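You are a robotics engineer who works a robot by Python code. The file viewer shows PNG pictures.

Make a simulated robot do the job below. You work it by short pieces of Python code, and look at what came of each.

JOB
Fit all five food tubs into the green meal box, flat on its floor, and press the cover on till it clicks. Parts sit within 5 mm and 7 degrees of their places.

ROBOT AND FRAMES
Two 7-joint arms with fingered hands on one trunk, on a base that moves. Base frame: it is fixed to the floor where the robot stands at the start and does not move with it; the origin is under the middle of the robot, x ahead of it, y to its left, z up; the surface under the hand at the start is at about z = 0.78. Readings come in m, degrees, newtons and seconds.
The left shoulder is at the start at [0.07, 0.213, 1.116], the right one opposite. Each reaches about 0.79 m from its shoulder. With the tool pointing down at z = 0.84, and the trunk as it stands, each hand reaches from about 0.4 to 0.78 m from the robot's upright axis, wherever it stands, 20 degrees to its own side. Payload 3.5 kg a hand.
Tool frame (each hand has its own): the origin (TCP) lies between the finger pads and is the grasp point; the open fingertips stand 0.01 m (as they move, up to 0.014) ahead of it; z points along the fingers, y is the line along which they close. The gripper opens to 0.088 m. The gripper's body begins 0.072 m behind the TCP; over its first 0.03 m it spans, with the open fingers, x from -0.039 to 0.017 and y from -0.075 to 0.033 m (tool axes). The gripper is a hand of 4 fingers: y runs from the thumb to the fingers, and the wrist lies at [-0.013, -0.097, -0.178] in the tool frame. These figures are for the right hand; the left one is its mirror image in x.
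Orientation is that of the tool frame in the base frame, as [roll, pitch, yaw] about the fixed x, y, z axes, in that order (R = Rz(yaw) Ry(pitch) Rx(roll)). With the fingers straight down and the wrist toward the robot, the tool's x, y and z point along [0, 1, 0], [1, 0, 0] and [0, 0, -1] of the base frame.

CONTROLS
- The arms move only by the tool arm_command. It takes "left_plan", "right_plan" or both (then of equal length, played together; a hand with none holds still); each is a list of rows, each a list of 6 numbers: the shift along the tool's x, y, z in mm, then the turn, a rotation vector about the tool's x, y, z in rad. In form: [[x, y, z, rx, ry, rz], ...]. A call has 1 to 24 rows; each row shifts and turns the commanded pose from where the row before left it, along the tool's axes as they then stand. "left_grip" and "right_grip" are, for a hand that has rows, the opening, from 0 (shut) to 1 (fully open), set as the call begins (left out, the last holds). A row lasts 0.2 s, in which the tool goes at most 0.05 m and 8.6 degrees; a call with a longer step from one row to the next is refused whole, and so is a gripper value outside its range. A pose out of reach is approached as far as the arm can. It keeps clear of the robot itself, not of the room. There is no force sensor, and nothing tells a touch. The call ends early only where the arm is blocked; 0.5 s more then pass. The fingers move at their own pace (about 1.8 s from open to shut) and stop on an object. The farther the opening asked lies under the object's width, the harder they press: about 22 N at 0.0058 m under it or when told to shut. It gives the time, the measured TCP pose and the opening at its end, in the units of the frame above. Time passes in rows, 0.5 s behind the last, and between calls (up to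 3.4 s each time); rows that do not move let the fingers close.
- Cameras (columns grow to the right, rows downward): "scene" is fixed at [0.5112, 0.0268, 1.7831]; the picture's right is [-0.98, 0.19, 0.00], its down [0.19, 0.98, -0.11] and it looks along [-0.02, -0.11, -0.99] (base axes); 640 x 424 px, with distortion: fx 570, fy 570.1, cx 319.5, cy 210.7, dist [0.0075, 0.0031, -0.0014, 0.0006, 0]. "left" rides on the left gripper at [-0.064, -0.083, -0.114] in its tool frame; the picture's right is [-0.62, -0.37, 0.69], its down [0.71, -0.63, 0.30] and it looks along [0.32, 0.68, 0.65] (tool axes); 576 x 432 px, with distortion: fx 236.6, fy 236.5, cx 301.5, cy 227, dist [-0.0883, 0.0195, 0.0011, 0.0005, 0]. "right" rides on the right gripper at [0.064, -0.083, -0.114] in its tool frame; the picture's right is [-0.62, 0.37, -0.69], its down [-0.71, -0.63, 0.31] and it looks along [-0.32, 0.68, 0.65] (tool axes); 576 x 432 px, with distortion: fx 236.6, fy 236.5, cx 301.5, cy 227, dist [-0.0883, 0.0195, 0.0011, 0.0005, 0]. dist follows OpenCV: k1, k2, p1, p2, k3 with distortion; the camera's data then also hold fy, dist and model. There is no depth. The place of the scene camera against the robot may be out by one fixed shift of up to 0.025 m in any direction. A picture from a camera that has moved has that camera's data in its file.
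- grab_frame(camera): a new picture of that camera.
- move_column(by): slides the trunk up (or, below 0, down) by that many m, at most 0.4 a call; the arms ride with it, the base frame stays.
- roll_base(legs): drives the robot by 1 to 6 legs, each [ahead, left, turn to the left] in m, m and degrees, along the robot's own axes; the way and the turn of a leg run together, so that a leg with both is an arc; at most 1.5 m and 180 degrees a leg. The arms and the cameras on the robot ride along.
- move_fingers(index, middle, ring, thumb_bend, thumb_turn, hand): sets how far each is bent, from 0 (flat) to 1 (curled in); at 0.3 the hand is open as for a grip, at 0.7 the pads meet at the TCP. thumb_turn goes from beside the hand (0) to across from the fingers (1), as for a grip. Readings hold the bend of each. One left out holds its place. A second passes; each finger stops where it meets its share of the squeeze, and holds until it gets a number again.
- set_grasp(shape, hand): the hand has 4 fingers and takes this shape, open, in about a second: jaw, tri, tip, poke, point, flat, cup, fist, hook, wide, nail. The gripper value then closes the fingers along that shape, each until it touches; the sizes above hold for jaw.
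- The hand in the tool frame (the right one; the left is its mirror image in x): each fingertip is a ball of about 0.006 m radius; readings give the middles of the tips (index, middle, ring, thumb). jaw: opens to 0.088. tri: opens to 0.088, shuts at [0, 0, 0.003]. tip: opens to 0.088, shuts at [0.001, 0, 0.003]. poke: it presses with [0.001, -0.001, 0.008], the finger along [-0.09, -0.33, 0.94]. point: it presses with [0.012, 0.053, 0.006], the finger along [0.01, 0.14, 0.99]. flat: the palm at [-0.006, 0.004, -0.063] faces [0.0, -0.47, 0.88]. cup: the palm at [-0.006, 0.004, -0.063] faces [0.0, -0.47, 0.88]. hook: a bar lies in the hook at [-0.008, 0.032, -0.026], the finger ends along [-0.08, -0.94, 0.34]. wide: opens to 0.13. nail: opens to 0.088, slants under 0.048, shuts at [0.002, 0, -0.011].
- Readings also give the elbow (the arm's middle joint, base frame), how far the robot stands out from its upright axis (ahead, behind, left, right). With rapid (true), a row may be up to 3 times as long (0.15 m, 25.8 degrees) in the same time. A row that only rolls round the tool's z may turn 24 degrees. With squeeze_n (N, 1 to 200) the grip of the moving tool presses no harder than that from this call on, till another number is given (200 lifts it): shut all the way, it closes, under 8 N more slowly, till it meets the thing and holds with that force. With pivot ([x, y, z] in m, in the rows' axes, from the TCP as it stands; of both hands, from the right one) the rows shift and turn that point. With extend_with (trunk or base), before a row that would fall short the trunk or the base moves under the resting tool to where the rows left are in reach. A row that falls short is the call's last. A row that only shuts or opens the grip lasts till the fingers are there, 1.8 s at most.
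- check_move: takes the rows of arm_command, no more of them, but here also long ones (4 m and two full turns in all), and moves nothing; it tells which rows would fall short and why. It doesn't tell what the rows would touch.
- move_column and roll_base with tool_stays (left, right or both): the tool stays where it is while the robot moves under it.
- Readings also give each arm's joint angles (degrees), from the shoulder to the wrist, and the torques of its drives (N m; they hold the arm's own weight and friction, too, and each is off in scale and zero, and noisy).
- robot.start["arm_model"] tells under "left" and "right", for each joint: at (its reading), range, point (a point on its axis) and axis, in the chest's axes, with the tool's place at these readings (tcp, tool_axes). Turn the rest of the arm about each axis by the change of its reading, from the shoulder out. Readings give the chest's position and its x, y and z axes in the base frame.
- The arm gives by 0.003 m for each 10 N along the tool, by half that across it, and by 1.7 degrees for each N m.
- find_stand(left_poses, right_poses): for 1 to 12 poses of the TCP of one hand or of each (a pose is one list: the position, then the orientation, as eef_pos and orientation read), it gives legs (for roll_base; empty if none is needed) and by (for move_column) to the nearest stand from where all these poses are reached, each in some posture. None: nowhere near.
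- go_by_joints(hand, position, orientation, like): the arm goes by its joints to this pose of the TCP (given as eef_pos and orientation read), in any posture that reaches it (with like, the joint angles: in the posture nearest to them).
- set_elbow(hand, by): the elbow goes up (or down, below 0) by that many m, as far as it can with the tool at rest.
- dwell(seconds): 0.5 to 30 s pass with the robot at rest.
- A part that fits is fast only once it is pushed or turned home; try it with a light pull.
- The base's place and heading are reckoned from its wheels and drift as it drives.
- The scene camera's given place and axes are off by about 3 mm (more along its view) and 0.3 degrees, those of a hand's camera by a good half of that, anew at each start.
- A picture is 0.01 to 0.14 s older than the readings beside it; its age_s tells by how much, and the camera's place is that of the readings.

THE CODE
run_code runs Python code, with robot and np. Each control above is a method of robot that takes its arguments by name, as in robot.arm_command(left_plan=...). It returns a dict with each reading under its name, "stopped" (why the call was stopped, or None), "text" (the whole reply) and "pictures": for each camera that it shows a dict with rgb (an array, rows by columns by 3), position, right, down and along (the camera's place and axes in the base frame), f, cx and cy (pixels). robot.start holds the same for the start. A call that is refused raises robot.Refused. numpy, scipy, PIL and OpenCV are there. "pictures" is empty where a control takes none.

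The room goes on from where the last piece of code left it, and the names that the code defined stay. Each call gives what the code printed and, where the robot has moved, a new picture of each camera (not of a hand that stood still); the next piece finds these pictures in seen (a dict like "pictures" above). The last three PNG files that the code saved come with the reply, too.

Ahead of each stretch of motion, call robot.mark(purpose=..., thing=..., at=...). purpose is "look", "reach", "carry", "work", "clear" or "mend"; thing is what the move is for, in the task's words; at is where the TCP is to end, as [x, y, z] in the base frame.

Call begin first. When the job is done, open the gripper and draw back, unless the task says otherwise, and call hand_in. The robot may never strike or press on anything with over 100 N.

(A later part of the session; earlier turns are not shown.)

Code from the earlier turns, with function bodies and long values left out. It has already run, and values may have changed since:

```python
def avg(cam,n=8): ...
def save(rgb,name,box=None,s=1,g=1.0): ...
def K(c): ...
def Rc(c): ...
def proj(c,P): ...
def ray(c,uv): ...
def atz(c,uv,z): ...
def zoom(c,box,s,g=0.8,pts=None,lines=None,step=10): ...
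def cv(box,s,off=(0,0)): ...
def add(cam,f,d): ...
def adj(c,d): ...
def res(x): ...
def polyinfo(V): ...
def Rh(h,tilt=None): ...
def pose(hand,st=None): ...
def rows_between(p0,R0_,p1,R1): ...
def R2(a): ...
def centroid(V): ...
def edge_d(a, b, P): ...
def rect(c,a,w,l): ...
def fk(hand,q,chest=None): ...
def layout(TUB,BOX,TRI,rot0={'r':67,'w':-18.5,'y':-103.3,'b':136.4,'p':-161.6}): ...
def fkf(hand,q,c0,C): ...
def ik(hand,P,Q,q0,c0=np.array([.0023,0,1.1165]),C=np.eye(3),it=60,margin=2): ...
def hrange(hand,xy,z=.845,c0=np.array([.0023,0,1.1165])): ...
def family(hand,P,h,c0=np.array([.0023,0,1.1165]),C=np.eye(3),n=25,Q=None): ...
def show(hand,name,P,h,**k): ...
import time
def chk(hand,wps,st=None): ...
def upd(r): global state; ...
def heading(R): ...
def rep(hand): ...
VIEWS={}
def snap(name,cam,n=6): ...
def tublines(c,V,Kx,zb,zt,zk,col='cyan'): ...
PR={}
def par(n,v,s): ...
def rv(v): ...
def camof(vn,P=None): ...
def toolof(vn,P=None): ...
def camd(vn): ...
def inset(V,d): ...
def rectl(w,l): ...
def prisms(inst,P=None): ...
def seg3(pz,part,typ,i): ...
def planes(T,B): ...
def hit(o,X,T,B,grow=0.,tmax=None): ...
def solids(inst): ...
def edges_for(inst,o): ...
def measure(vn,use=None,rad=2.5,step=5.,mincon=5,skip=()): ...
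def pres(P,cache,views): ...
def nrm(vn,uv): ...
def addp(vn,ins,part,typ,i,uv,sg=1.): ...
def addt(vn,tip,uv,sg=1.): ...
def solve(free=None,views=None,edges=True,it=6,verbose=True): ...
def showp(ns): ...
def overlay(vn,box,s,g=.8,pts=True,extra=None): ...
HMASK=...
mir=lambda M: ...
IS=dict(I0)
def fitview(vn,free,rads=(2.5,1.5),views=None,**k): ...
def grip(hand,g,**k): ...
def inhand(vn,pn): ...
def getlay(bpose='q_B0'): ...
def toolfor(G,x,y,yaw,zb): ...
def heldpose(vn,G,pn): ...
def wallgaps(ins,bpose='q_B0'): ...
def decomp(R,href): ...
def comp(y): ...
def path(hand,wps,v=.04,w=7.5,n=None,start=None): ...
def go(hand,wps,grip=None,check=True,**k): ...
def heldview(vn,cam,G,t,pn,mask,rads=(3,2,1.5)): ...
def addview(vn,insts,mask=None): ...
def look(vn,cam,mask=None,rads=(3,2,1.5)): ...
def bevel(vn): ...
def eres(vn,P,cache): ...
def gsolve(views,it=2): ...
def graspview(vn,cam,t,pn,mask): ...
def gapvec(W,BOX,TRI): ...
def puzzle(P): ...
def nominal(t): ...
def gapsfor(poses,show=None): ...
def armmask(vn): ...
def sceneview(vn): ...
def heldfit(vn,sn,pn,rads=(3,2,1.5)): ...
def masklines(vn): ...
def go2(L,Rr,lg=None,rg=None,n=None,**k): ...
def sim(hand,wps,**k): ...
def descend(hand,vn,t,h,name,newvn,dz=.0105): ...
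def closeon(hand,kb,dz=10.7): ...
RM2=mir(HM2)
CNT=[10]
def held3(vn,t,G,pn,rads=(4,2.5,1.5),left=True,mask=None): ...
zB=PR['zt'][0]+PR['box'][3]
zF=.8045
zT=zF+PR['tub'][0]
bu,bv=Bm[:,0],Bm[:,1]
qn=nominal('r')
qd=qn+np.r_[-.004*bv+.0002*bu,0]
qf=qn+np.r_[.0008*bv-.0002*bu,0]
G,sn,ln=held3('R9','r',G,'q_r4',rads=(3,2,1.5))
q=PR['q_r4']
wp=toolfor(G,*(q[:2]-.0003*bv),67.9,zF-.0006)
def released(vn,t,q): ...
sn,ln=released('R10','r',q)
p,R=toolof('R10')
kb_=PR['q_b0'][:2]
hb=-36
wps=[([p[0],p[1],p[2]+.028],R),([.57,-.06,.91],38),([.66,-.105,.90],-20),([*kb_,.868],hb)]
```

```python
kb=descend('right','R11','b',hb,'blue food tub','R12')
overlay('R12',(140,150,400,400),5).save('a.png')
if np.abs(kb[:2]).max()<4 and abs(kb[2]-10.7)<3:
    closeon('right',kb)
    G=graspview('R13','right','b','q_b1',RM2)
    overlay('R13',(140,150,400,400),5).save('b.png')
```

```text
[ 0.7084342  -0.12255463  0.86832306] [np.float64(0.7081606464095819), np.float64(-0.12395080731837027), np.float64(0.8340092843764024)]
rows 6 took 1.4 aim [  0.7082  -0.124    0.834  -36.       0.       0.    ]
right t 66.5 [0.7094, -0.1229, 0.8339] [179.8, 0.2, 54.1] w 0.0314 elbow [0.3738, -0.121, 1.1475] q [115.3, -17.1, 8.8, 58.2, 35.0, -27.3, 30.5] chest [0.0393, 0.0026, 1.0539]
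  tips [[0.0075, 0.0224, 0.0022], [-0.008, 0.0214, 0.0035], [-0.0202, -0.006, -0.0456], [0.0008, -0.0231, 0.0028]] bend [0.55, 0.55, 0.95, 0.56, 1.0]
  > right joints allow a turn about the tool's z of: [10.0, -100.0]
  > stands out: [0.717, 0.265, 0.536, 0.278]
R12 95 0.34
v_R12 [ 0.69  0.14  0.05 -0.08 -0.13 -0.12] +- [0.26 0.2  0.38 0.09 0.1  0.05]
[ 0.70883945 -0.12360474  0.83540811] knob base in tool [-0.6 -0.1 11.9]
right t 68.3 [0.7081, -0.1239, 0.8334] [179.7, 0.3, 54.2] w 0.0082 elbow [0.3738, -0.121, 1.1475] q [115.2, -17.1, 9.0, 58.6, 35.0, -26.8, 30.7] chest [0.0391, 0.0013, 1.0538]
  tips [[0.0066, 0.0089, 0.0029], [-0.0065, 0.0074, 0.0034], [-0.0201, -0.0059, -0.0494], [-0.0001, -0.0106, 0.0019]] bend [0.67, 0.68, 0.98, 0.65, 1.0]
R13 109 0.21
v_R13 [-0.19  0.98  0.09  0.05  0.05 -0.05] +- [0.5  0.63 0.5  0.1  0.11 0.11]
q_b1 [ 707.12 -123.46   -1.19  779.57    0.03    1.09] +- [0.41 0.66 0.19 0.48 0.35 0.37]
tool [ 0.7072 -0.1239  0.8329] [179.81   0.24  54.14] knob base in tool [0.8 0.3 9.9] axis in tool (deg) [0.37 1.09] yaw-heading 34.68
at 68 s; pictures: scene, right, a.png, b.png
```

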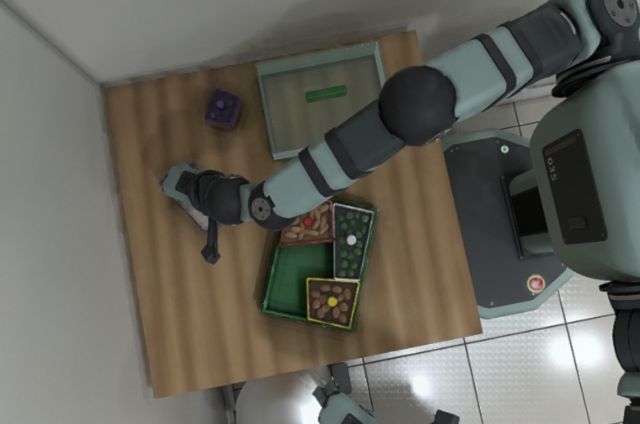

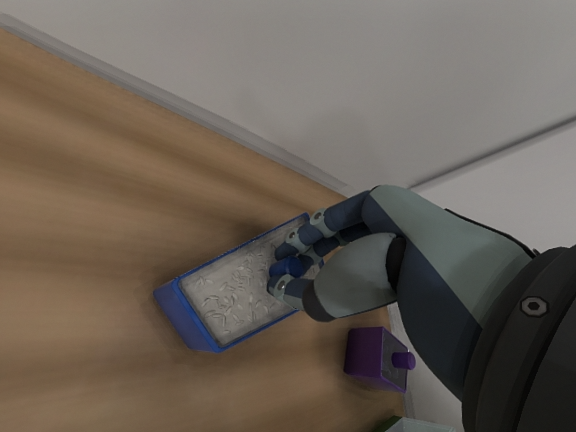

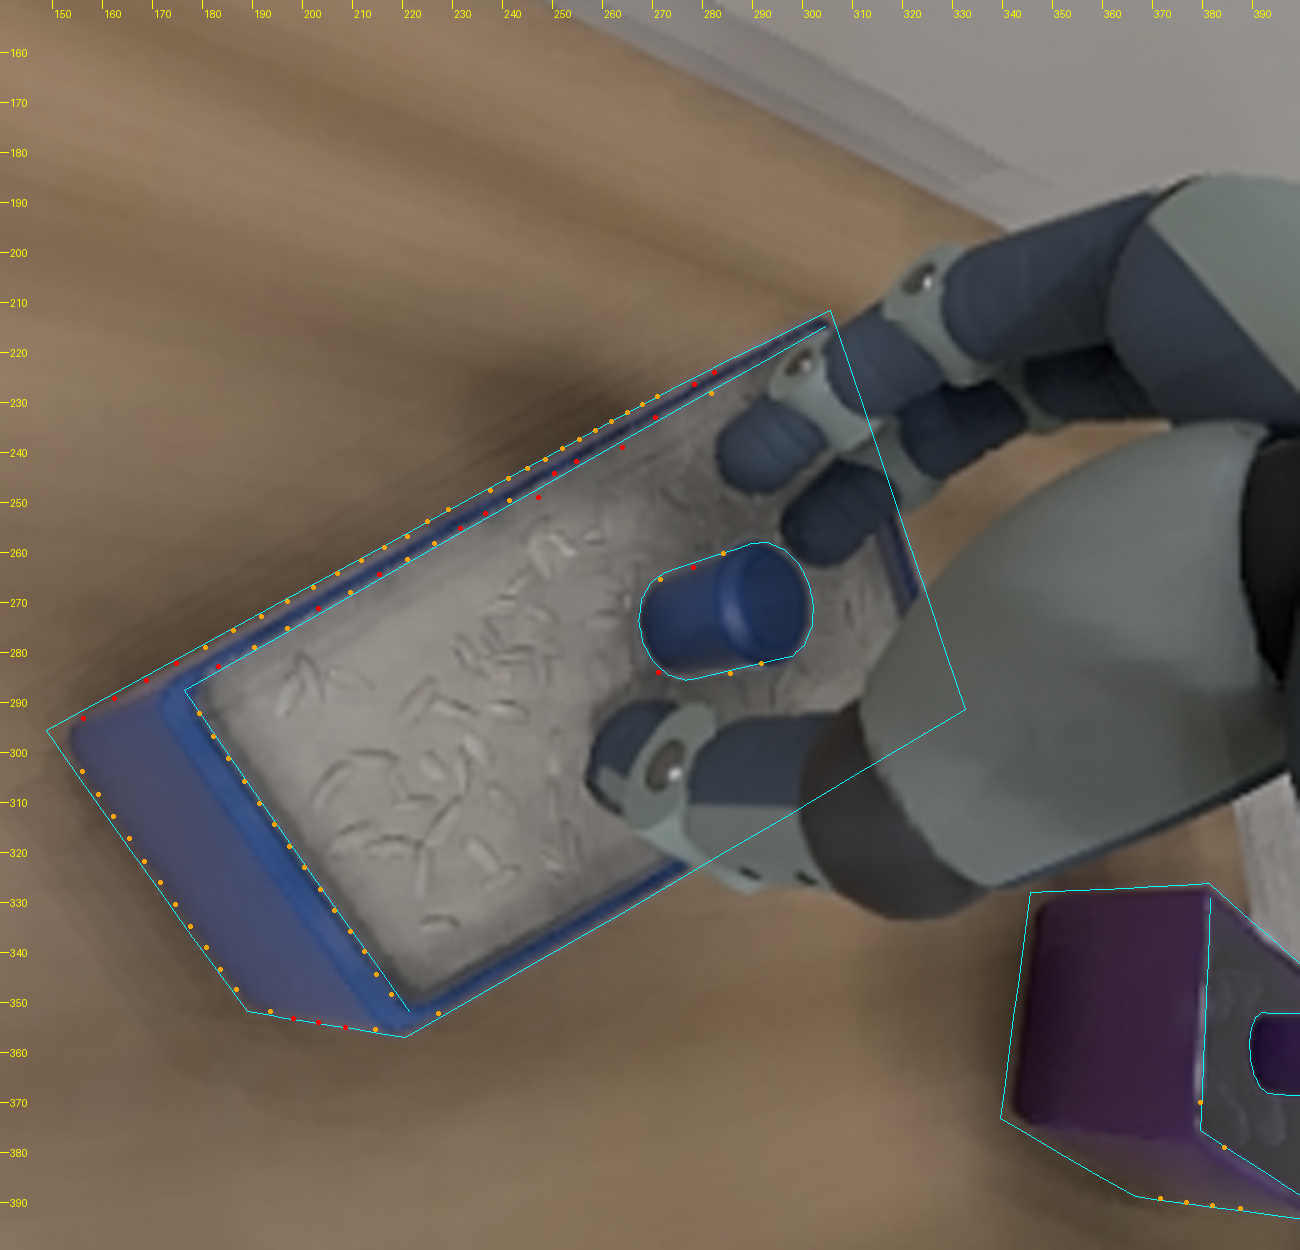

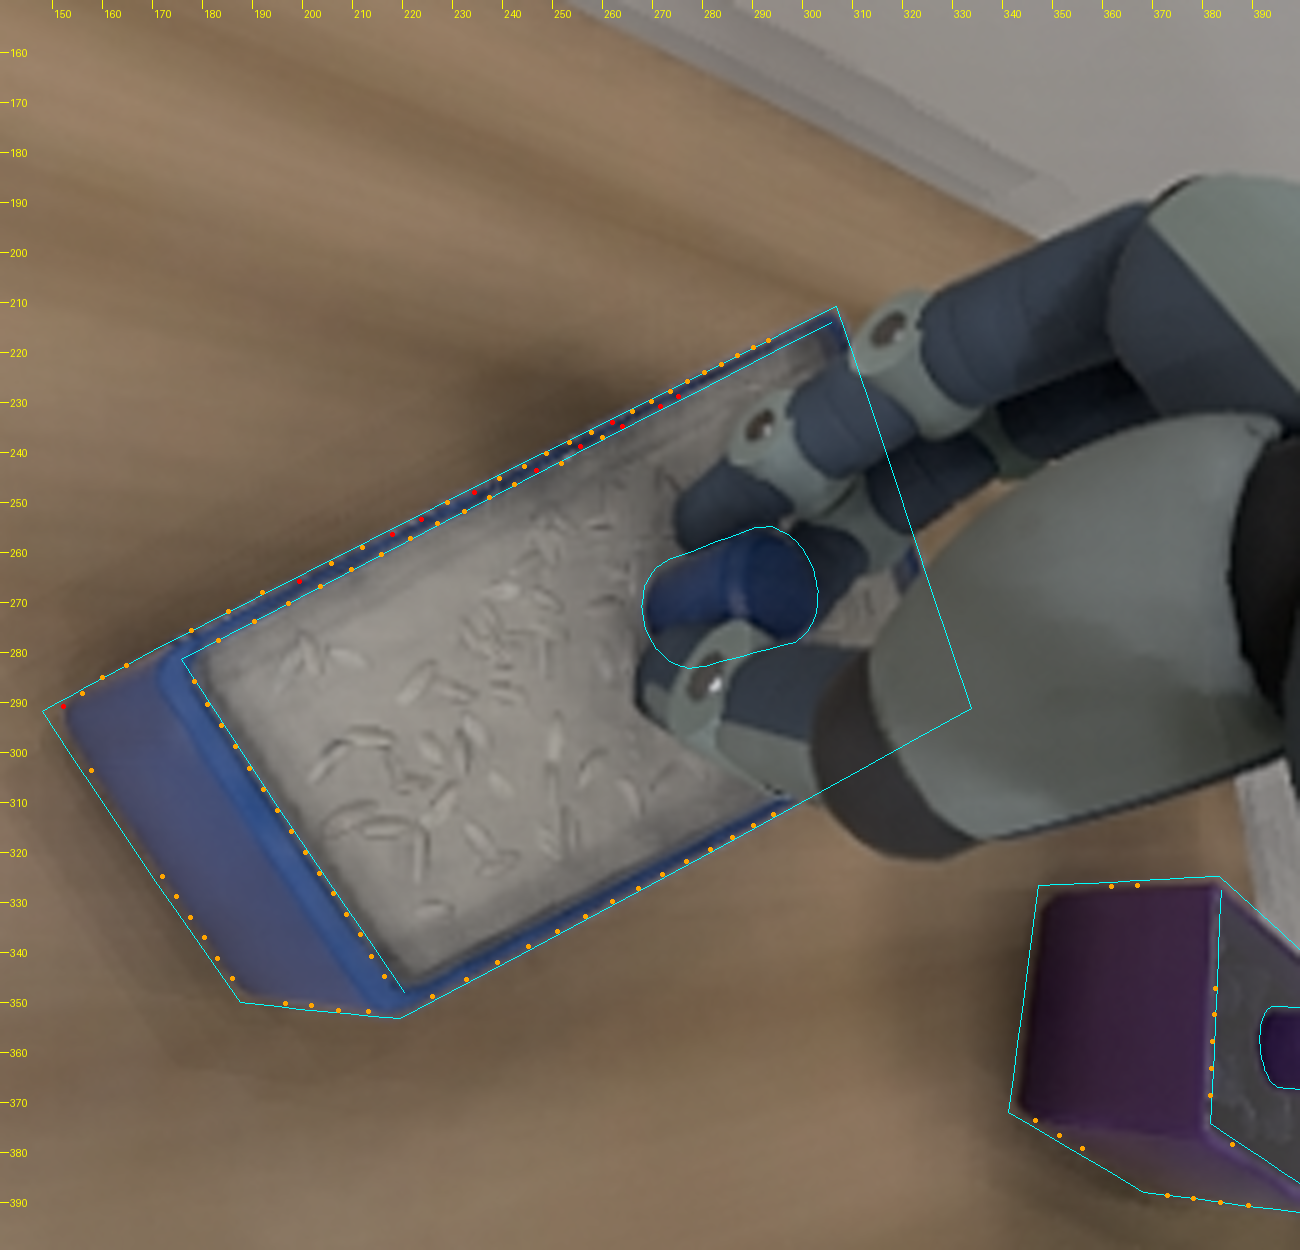

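```python
qn=nominal('b'); print(qn); gapsfor({'b':qn},'b')
qd=qn+np.r_[.0012*bv+.0006*bu,0]; gapsfor({'b':qd},'b')
yawrel=PR['q_b1'][2]-heading(toolof('R13')[1]); hh=qd[2]-yawrel
p,R=toolof('R13'); P_=np.r_[qd[:2],zT+.012+.0535]
wps=[([p[0]-.001,p[1],.86],hb+1),([.695,-.105,.91],hb+16),([.645,-.03,.932],hb+65),([.588,.04,.928],hh-18),(P_,hh)]
rows=sim('right',wps,v=.026,w=7.2,start=(p,R)); print(len(rows))
robot.mark(purpose='carry',thing='blue food tub',at=list(P_))
r=go('right',wps,v=.026,w=7.2,start=(p,R))
if r is not None:
    G,sn,ln=held3('R14','b',G,'q_b2',rads=(5,3,2,1.5))
    overlay('R14',(30,130,380,432),4.2).save('a.png'); overlay(sn,(250,190,390,360),7).save('b.png'); overlay(ln,(290,0,510,240),5).save('c.png')
```

```text
[  0.57461184   0.05177824 136.56149037]
   {'b-w2': [1.7, 1.6], 'b-w3': [1.4, 1.4], 'y-b': [2.4, 2.6], 'b-r': [4.1, 3.9], 'p-b': [1.5, 1.5]}
   {'b-w2': [2.9, 2.8], 'b-w3': [2.0, 2.0], 'y-b': [1.6, 1.7], 'b-r': [3.2, 3.0], 'p-b': [0.7, 0.7]}
[  0.707  -0.124   0.846 -35.635] True [116. -17.   9.  59.  35. -28.  30.] [ 0.37 -0.12  1.15] [ 0.56 -0.05  1.05]
[  0.705  -0.123   0.872 -33.547] True [121. -16.  10.  61.  34. -29.  28.] [ 0.36 -0.12  1.17] [ 0.56 -0.06  1.08]
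[  0.701  -0.115   0.895 -27.236] True [126. -15.  12.  66.  30. -27.  24.] [ 0.35 -0.13  1.2 ] [ 0.55 -0.06  1.1 ]
[  0.695  -0.105   0.91  -20.061] True [129. -13.  13.  70.  26. -25.  20.] [ 0.35 -0.14  1.21] [ 0.54 -0.07  1.12]
[  0.689  -0.095   0.916 -12.889] True [132. -12.  14.  74.  22. -22.  15.] [ 0.34 -0.14  1.23] [ 0.53 -0.08  1.13]
[ 0.682 -0.084  0.921 -5.716] True [134. -11.  14.  77.  17. -21.  11.] [ 0.33 -0.15  1.23] [ 0.52 -0.09  1.14]
[ 0.674 -0.073  0.925  1.458] True [136.  -9.  15.  79.  13. -19.   6.] [ 0.33 -0.16  1.24] [ 0.52 -0.09  1.14]
[ 0.667 -0.061  0.928  8.631] True [137.  -8.  15.  81.   9. -18.   1.] [ 0.33 -0.16  1.25] [ 0.51 -0.1   1.15]
[ 0.659 -0.05   0.93  15.804] True [138.  -7.  15.  82.   4. -18.  -4.] [ 0.32 -0.17  1.25] [ 0.51 -0.1   1.15]
[ 0.651 -0.039  0.932 22.978] True [138.  -6.  15.  83.   0. -18.  -9.] [ 0.32 -0.17  1.25] [ 0.51 -0.11  1.15]
[ 0.644 -0.028  0.932 30.151] True [138.  -5.  16.  83.  -4. -19. -15.] [ 0.32 -0.18  1.25] [ 0.51 -0.11  1.15]
[ 0.636 -0.018  0.932 37.324] True [137.  -5.  16.  83.  -8. -21. -20.] [ 0.33 -0.18  1.25] [ 0.51 -0.12  1.15]
[ 0.628 -0.008  0.932 44.497] True [137.  -4.  16.  82. -12. -23. -24.] [ 0.33 -0.18  1.25] [ 0.52 -0.12  1.15]
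[ 0.621  0.003  0.931 51.671] True [136.  -4.  16.  81. -16. -25. -29.] [ 0.33 -0.18  1.24] [ 0.52 -0.12  1.14]
[ 0.613  0.013  0.931 58.844] True [134.  -4.  16.  79. -19. -28. -33.] [ 0.34 -0.18  1.24] [ 0.53 -0.12  1.14]
[ 0.605  0.022  0.93  66.017] True [133.  -4.  17.  77. -23. -32. -37.] [ 0.34 -0.18  1.23] [ 0.53 -0.12  1.14]
[ 0.598  0.03   0.929 73.191] True [131.  -4.  17.  74. -26. -35. -41.] [ 0.35 -0.18  1.23] [ 0.54 -0.12  1.13]
[ 0.591  0.037  0.929 80.364] True [129.  -4.  18.  71. -29. -40. -45.] [ 0.35 -0.18  1.22] [ 0.55 -0.11  1.13]
[ 0.585  0.043  0.927 87.537] True [127.  -4.  19.  68. -33. -44. -48.] [ 0.36 -0.18  1.21] [ 0.55 -0.11  1.12]
[ 0.579  0.047  0.921 94.71 ] True [124.  -4.  20.  64. -35. -49. -51.] [ 0.37 -0.18  1.19] [ 0.56 -0.11  1.11]
[ 0.575  0.05   0.916 99.732] True [121.  -5.  21.  61. -37. -52. -53.] [ 0.37 -0.18  1.18] [ 0.57 -0.1   1.11]
[  0.574   0.051   0.913 101.884] True [120.  -5.  21.  59. -38. -54. -54.] [ 0.37 -0.18  1.18] [ 0.57 -0.1   1.1 ]
22
rows 22 took 4.9 aim [  0.5736   0.0509   0.9133 101.8836   0.       0.    ]
right t 73.2 [0.5754, 0.0491, 0.9149] [179.6, -0.1, -168.2] w 0.0067 elbow [0.3728, -0.1771, 1.1846] q [120.8, -4.6, 20.9, 59.5, -38.8, -53.8, -53.9] chest [0.0391, 0.0011, 1.0539]
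  tips [[0.0068, 0.0091, 0.0036], [-0.0089, 0.0079, 0.0032], [-0.0209, -0.0034, -0.055], [-0.0006, -0.0102, 0.0016]] bend [0.67, 0.68, 1.0, 0.66, 1.0]
  > right joints allow a turn about the tool's z of: [70.0, -20.0]
  > stands out: [0.627, 0.265, 0.535, 0.269]
[('R14', 298, np.float64(0.33)), ('S15', 12, np.float64(1.12)), ('LL15', 389, np.float64(0.22))]
v_R14 [ 0.91 -0.95 -0.92  0.03  0.04  0.06] +- [0.3  0.26 0.14 0.08 0.09 0.04]
q_b2 [576.79  48.31 136.38 861.55  -2.8   -1.41] +- [0.21 0.2  0.13 0.22 0.2  0.28]
v_LL15 [-0.23 -0.32  1.55  0.03  0.17  0.03] +- [0.32 0.2  0.32 0.04 0.06 0.04]
tool [0.5757 0.0495 0.915 ] [ 179.62   -0.07 -168.18] knob base in tool [-0.2  0.8 10.2] axis in tool (deg) [0.87 3.4 ] yaw-heading 34.57
 bottom z [858.1 861.  864.6 863.3]
   {'b-w2': [3.9, 4.0], 'b-w3': [-2.2, -1.8], 'y-b': [5.3, 5.3], 'b-r': [0.8, 0.8], 'p-b': [4.2, 4.1]}
at 73 s; pictures: scene, right, a.png, b.png, c.png
```

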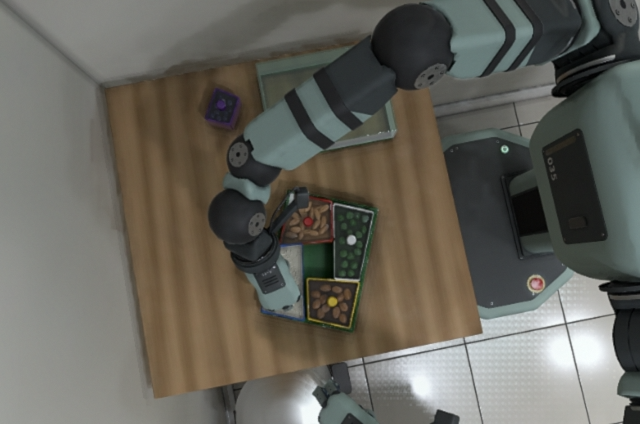

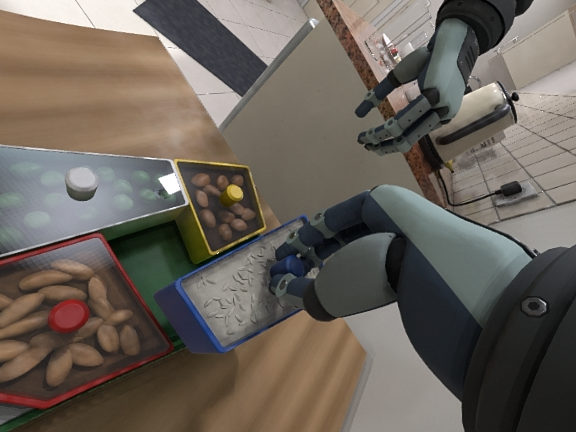

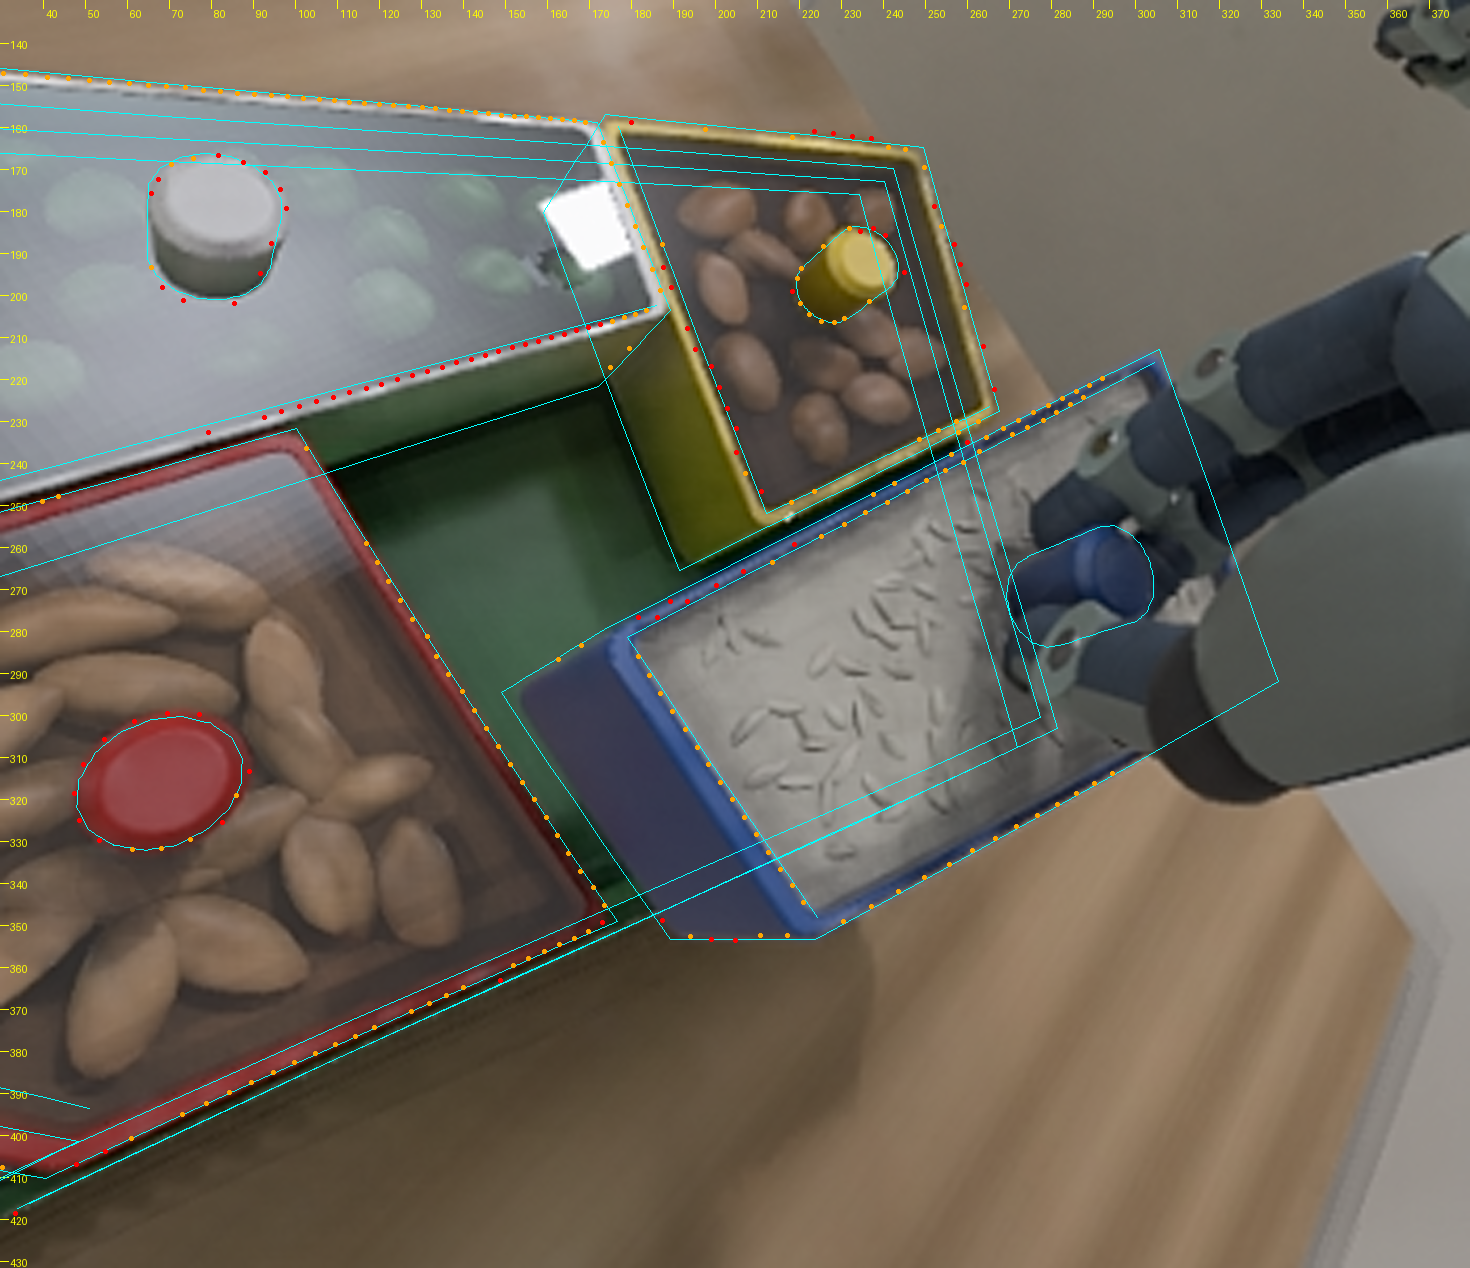

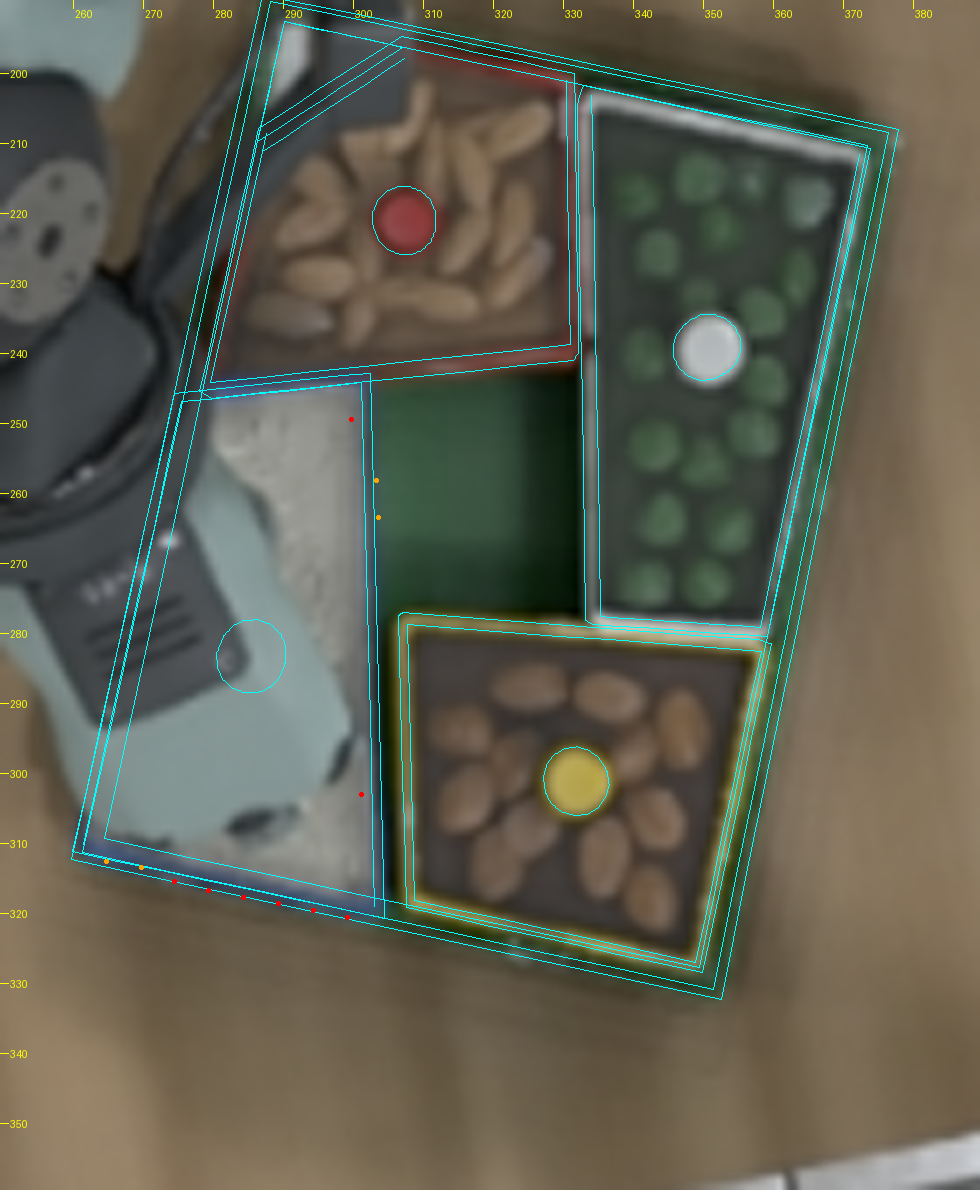

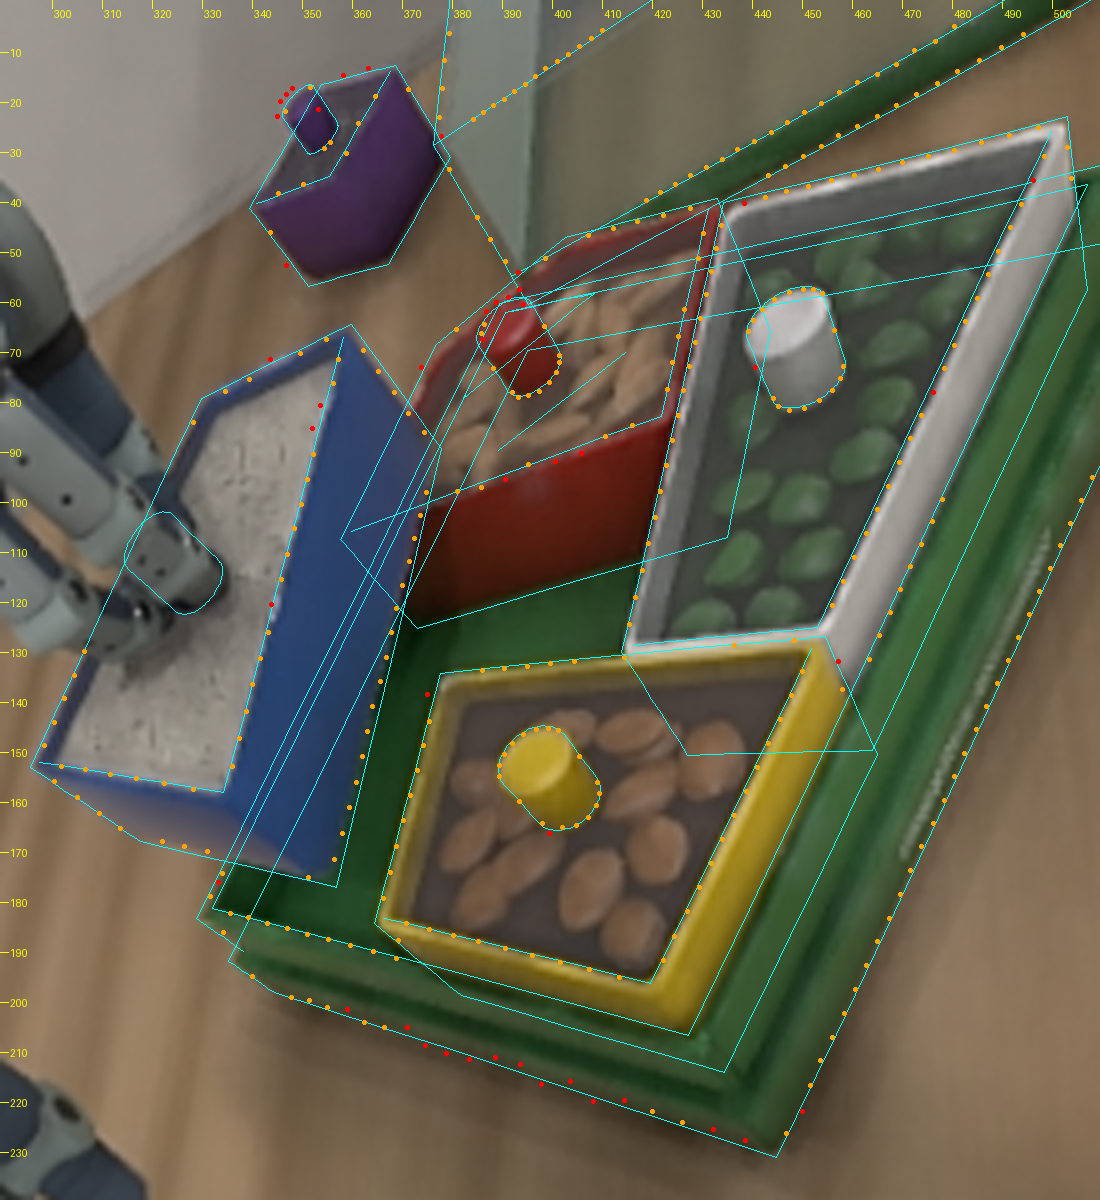

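```python
KEY=['S1','R0','L0','L1','L2','L6','L10','L11','R3','L15','L18','R4','R7','LL11','R8','R10','R11','R13','L20','S20','R14','LL15']
t0=time.time()
gsolve(KEY,1)
for v in KEY[12:]: measure(v,rad=2.2)
gsolve(KEY,1); print(time.time()-t0)
showp(['zt','tub','bev','m_right','m_left','q_B0','box','q_w_in','q_y_in','q_r_in','q_b2','q_p0','v_R14']); print(PR['Vlay'][15:]*1000); gapsfor({},''); gapsfor({'b':PR['q_b2']},'b')
overlay('R14',(0,130,350,432),4.2).save('a.png'); overlay('R10',(20,60,380,432),4).save('b.png')
```

```text
{'S1': (571, 0.28), 'R0': (495, 0.21), 'L0': (402, 0.19), 'L1': (466, 0.18), 'L2': (349, 0.14), 'L6': (218, 0.13), 'L10': (231, 0.26), 'L11': (202, 0.33), 'R3': (568, 0.28), 'L15': (537, 0.17), 'L18': (514, 0.33), 'R4': (157, 0.28), 'R7': (369, 0.27), 'LL11': (351, 0.19), 'R8': (355, 0.33), 'R10': (299, 0.25), 'R11': (135, 0.28), 'R13': (109, 0.16), 'L20': (369, 0.18), 'S20': (294, 0.29), 'R14': (298, 0.28), 'LL15': (389, 0.18)}
{'S1': (571, 0.28), 'R0': (495, 0.21), 'L0': (402, 0.19), 'L1': (466, 0.18), 'L2': (349, 0.14), 'L6': (218, 0.13), 'L10': (231, 0.26), 'L11': (202, 0.33), 'R3': (568, 0.27), 'L15': (537, 0.17), 'L18': (514, 0.32), 'R4': (157, 0.26), 'R7': (389, 0.27), 'LL11': (348, 0.2), 'R8': (376, 0.32), 'R10': (319, 0.27), 'R11': (138, 0.3), 'R13': (115, 0.16), 'L20': (383, 0.2), 'S20': (299, 0.3), 'R14': (319, 0.3), 'LL15': (398, 0.2)}
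19.660757064819336
zt [780.2] +- [0.46]
tub [43.43 16.36  7.47  1.78 -0.42 -1.  ] +- [0.23 0.11 0.04 0.05 0.12 0.18]
bev [1.09 1.85 3.85 1.43 1.99 0.  ] +- [0.29 0.16 0.29 0.18 0.22 0.  ]
m_right [-0.43  1.5   3.38 -0.12 -0.02 -0.15] +- [0.36 0.32 0.45 0.06 0.06 0.06]
m_left [ 0.16  1.64 -1.69 -0.1  -0.01 -0.05] +- [0.31 0.29 0.44 0.05 0.04 0.05]
q_B0 [517.35  24.05 156.74] +- [0.26 0.23 0.06]
box [143.99 199.62   4.17  48.08  25.    25.24   4.26  29.16  30.06  48.1 ] +- [0.17 0.21 0.08 0.19 0.32 0.31 0.07 0.21 0.26 0.21]
q_w_in [461.66   1.97 -19.08 803.43  -0.45  -0.  ] +- [0.31 0.27 0.13 0.47 0.1  0.17]
q_y_in [ 510.9    94.16 -104.8   803.85    0.02    0.24] +- [0.31 0.3  0.23 0.47 0.13 0.14]
q_r_in [524.64 -40.62  67.91 804.03  -0.22   0.13] +- [0.34 0.3  0.26 0.47 0.19 0.23]
q_b2 [576.91  48.17 136.25 861.34  -3.04  -1.55] +- [0.36 0.35 0.15 0.5  0.2  0.28]
q_p0 [ 632.78 -267.55   -0.  ] +- [0.42 0.4  0.  ]
v_R14 [ 0.69 -0.48 -1.11 -0.04  0.08 -0.03] +- [0.45 0.46 0.33 0.09 0.1  0.07]
[1.60830998 1.71039207]
   {'r-w3': [1.1, 0.8], 'r-w0': [0.4, 0.2], 'r-tri': [0.2, 0.4], 'w-w0': [2.7, 3.1], 'w-w1': [1.0, 1.4], 'y-w1': [0.1, 0.4], 'y-w2': [0.8, 1.1], 'b-w2': [1.9, 1.7], 'b-w3': [1.4, 1.3], 'r-w': [1.9, 1.9], 'w-y': [1.6, 1.1], 'y-b': [2.6, 2.7], 'b-r': [3.5, 3.7], 'p-w': [1.7, 1.4], 'p-r': [3.3, 3.2], 'p-b': [1.7, 1.7], 'p-y': [2.5, 2.4]}
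   {'b-w2': [3.9, 4.1], 'b-w3': [-2.2, -1.8], 'y-b': [5.7, 5.4], 'b-r': [0.3, 0.7], 'p-b': [4.4, 4.2]}
at 73 s; pictures: a.png, b.png
```

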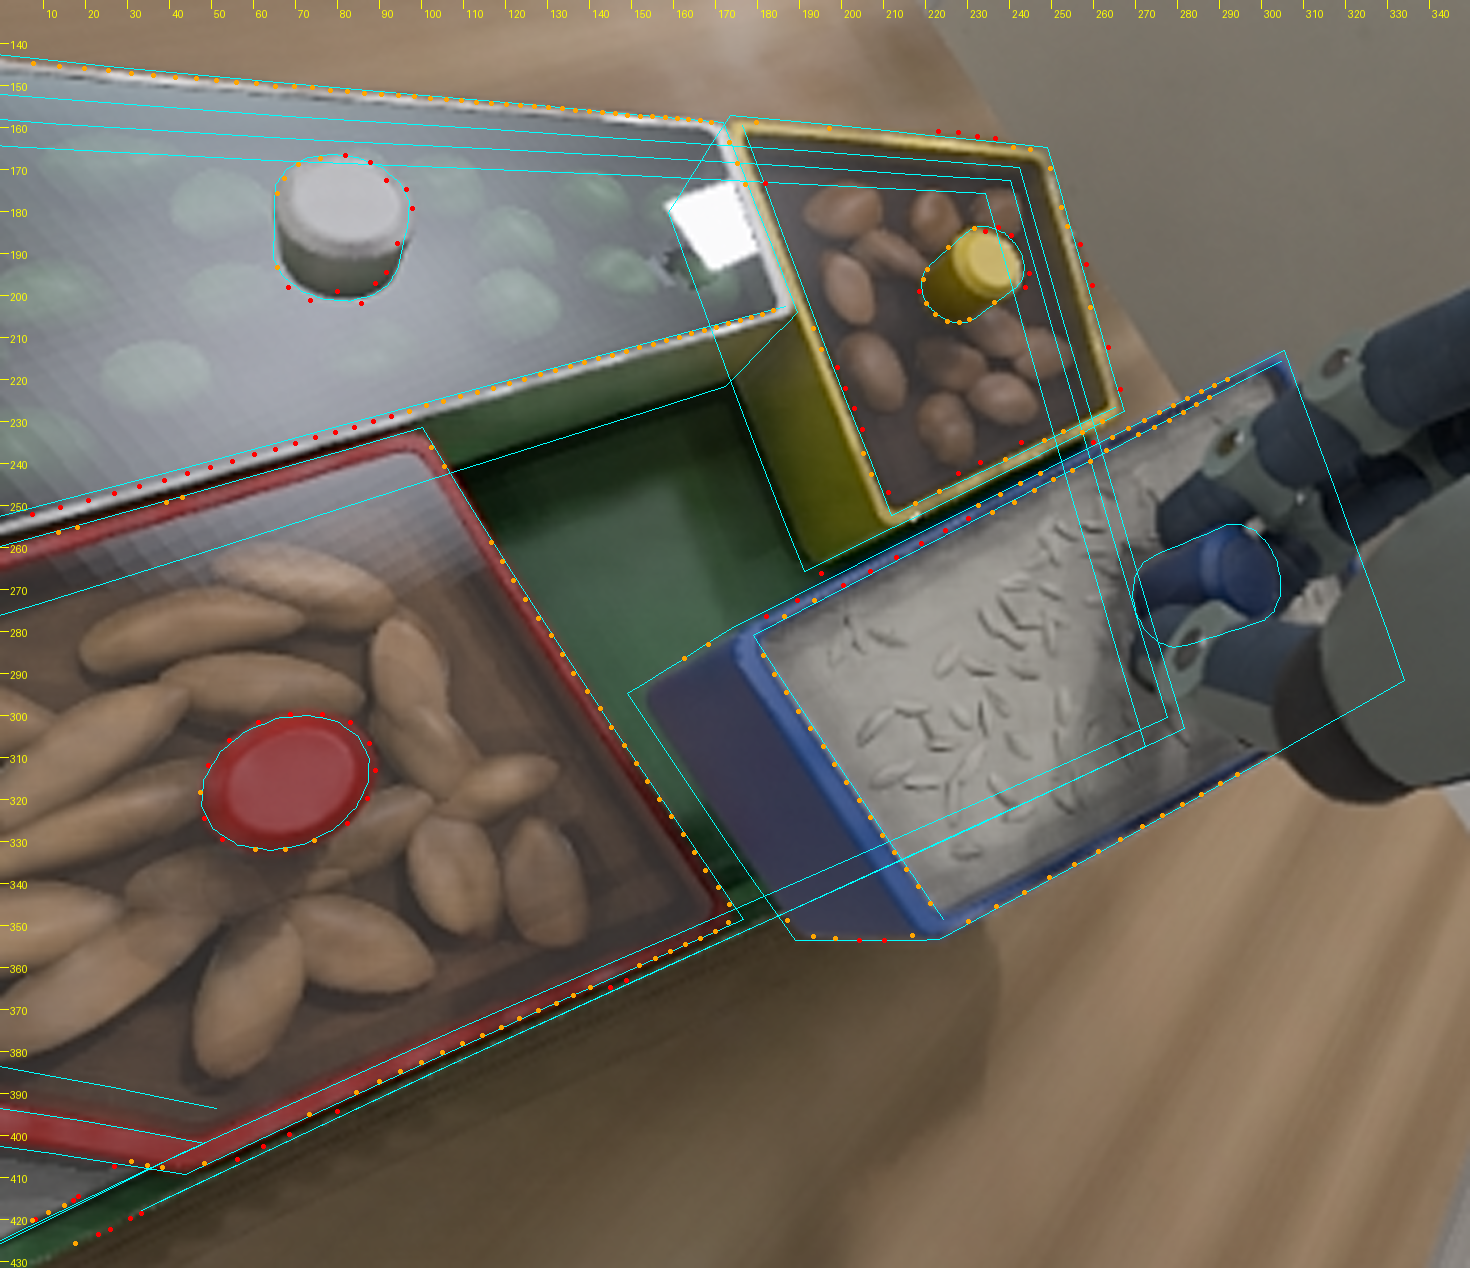

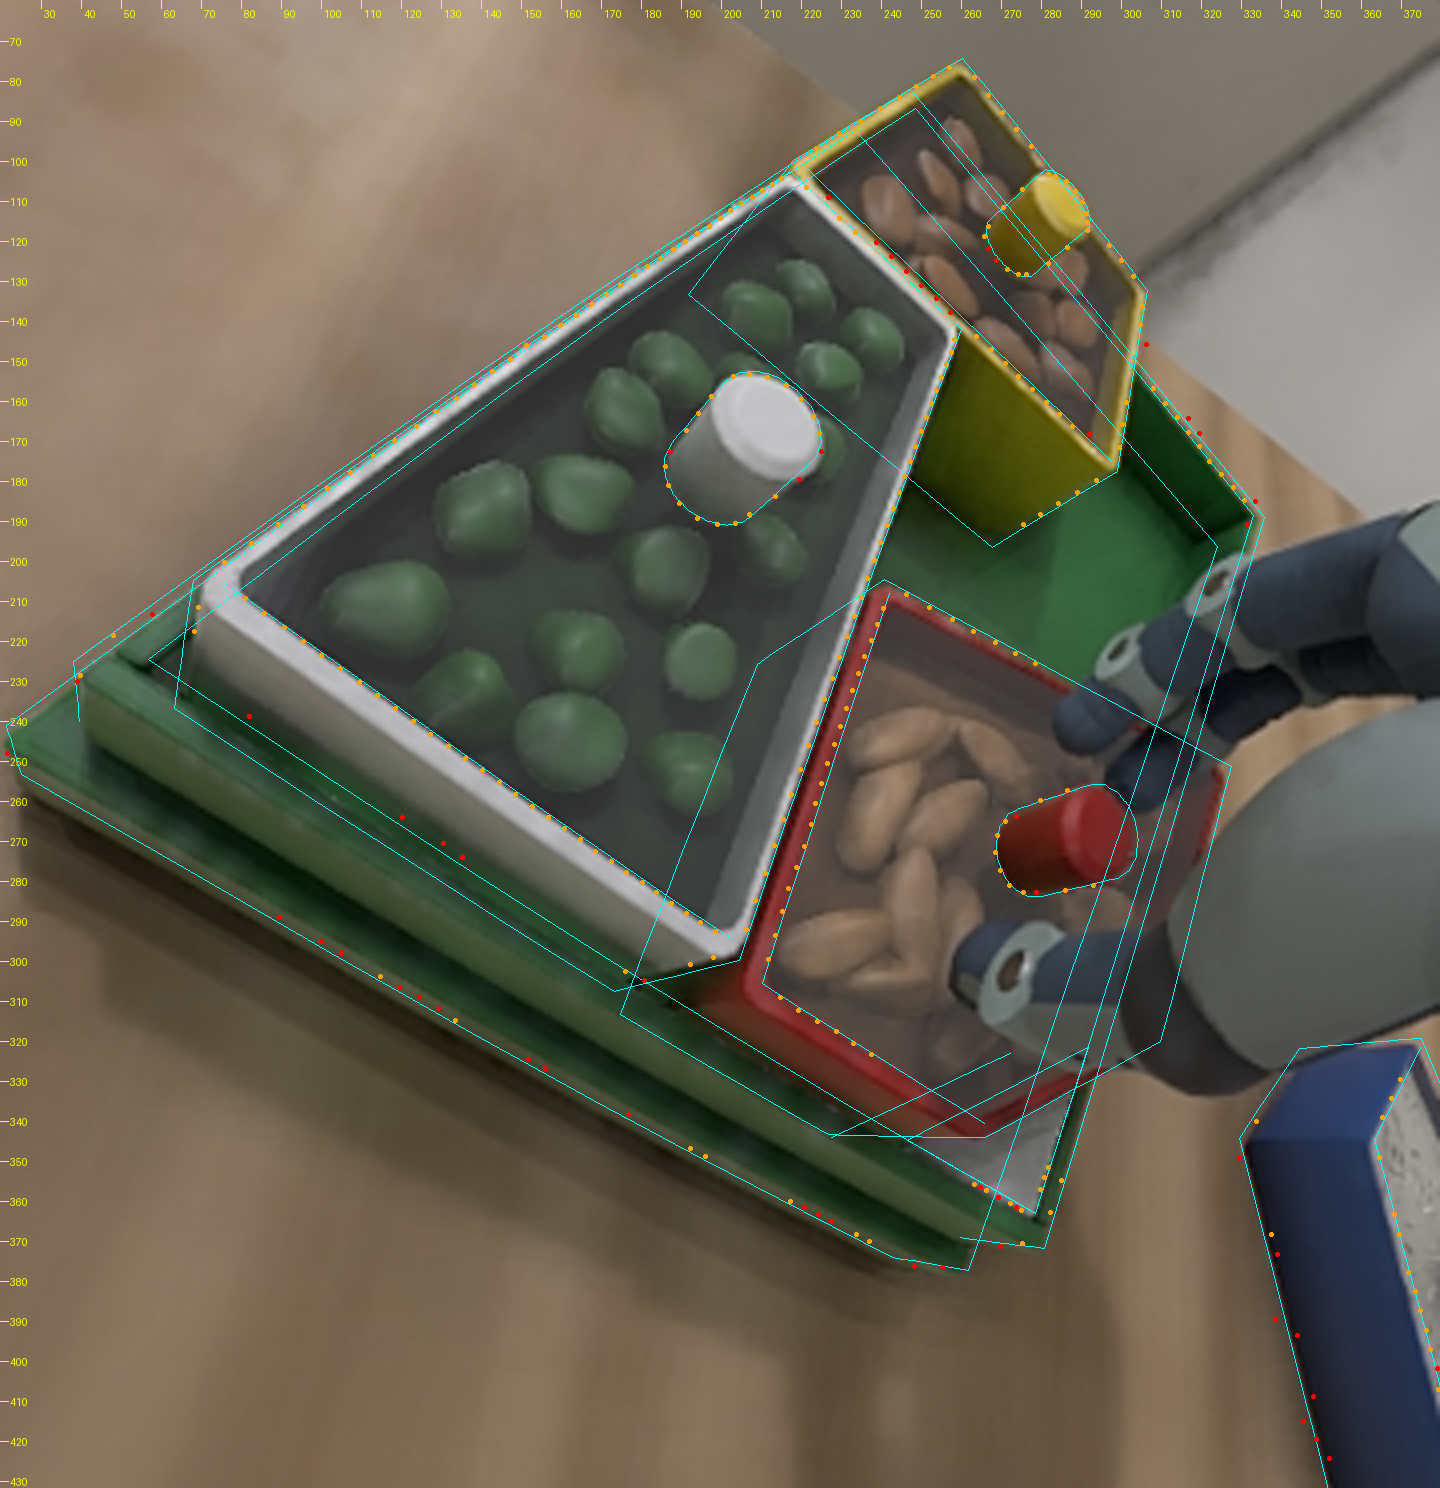

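```python
zB=PR['zt'][0]+PR['box'][3]; zF=.8040; zT=zF+PR['tub'][0]
Bm=R2(PR['q_B0'][2]); bu,bv=Bm[:,0],Bm[:,1]
G=inhand('R14','q_b2'); qn=nominal('b')
qd=qn+np.r_[0*bv-.0003*bu,0]; gapsfor({'b':qd},'b')
wps=[toolfor(G,*qd,zT+.006),toolfor(G,*qd,zB+.004)]
robot.mark(purpose='carry',thing='blue food tub',at=list(toolfor(G,*qn,zF)[0]))
go('right',wps,v=.005,w=1.2,start=toolof('R14'))
G,sn,ln=held3('R15','b',G,'q_b3',rads=(3,2,1.5))
overlay('R15',(30,130,380,432),4.2).save('a.png'); overlay(ln,(290,0,510,240),5).save('c.png')
```

```text
tool [0.5756 0.0498 0.9146] [ 179.69   -0.12 -168.28] knob base in tool [-0.3  0.6  9.9] axis in tool (deg) [1.01 3.6 ] yaw-heading 34.53
   {'b-w2': [1.9, 1.7], 'b-w3': [1.1, 1.0], 'y-b': [2.9, 3.0], 'b-r': [3.4, 3.6], 'p-b': [1.9, 2.0]}
rows 9 took 1.9 aim [  0.575    0.0502   0.8856 102.0062   3.3122   1.7464]
right t 75.1 [0.5764, 0.0512, 0.8852] [176.8, -0.8, -168.3] w 0.0067 elbow [0.3779, -0.1865, 1.1618] q [116.6, -3.6, 20.6, 59.4, -39.8, -51.3, -55.8] chest [0.0391, 0.0012, 1.0539]
  tips [[0.0068, 0.0091, 0.0036], [-0.0089, 0.0079, 0.0032], [-0.0209, -0.0034, -0.055], [-0.0006, -0.0102, 0.0016]] bend [0.67, 0.68, 1.0, 0.66, 1.0]
  > right joints allow a turn about the tool's z of: [80.0, -20.0]
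  > stands out: [0.632, 0.265, 0.536, 0.268]
[('R15', 324, np.float64(0.28)), ('S16', 22, np.float64(0.59)), ('LL16', 358, np.float64(0.17))]
v_R15 [ 0.27 -0.05  0.81  0.04  0.1   0.03] +- [0.25 0.21 0.16 0.08 0.09 0.05]
q_b3 [574.89  51.61 136.72 831.8   -0.03  -0.07] +- [0.24 0.23 0.14 0.24 0.24 0.31]
v_LL16 [ 0.24 -0.11  0.83 -0.01  0.19  0.02] +- [0.32 0.2  0.32 0.04 0.07 0.04]
tool [0.5748 0.0502 0.8854] [ 176.68   -0.96 -168.26] knob base in tool [-0.5  0.8 10.2] axis in tool (deg) [1.01 3.36] yaw-heading 35.04
 bottom z [831.7 831.8 831.8 831.8]
   {'b-w2': [1.9, 1.5], 'b-w3': [1.4, 1.0], 'y-b': [2.6, 2.9], 'b-r': [3.6, 3.7], 'p-b': [1.9, 2.1]}
at 75 s; pictures: scene, right, a.png, c.png
```

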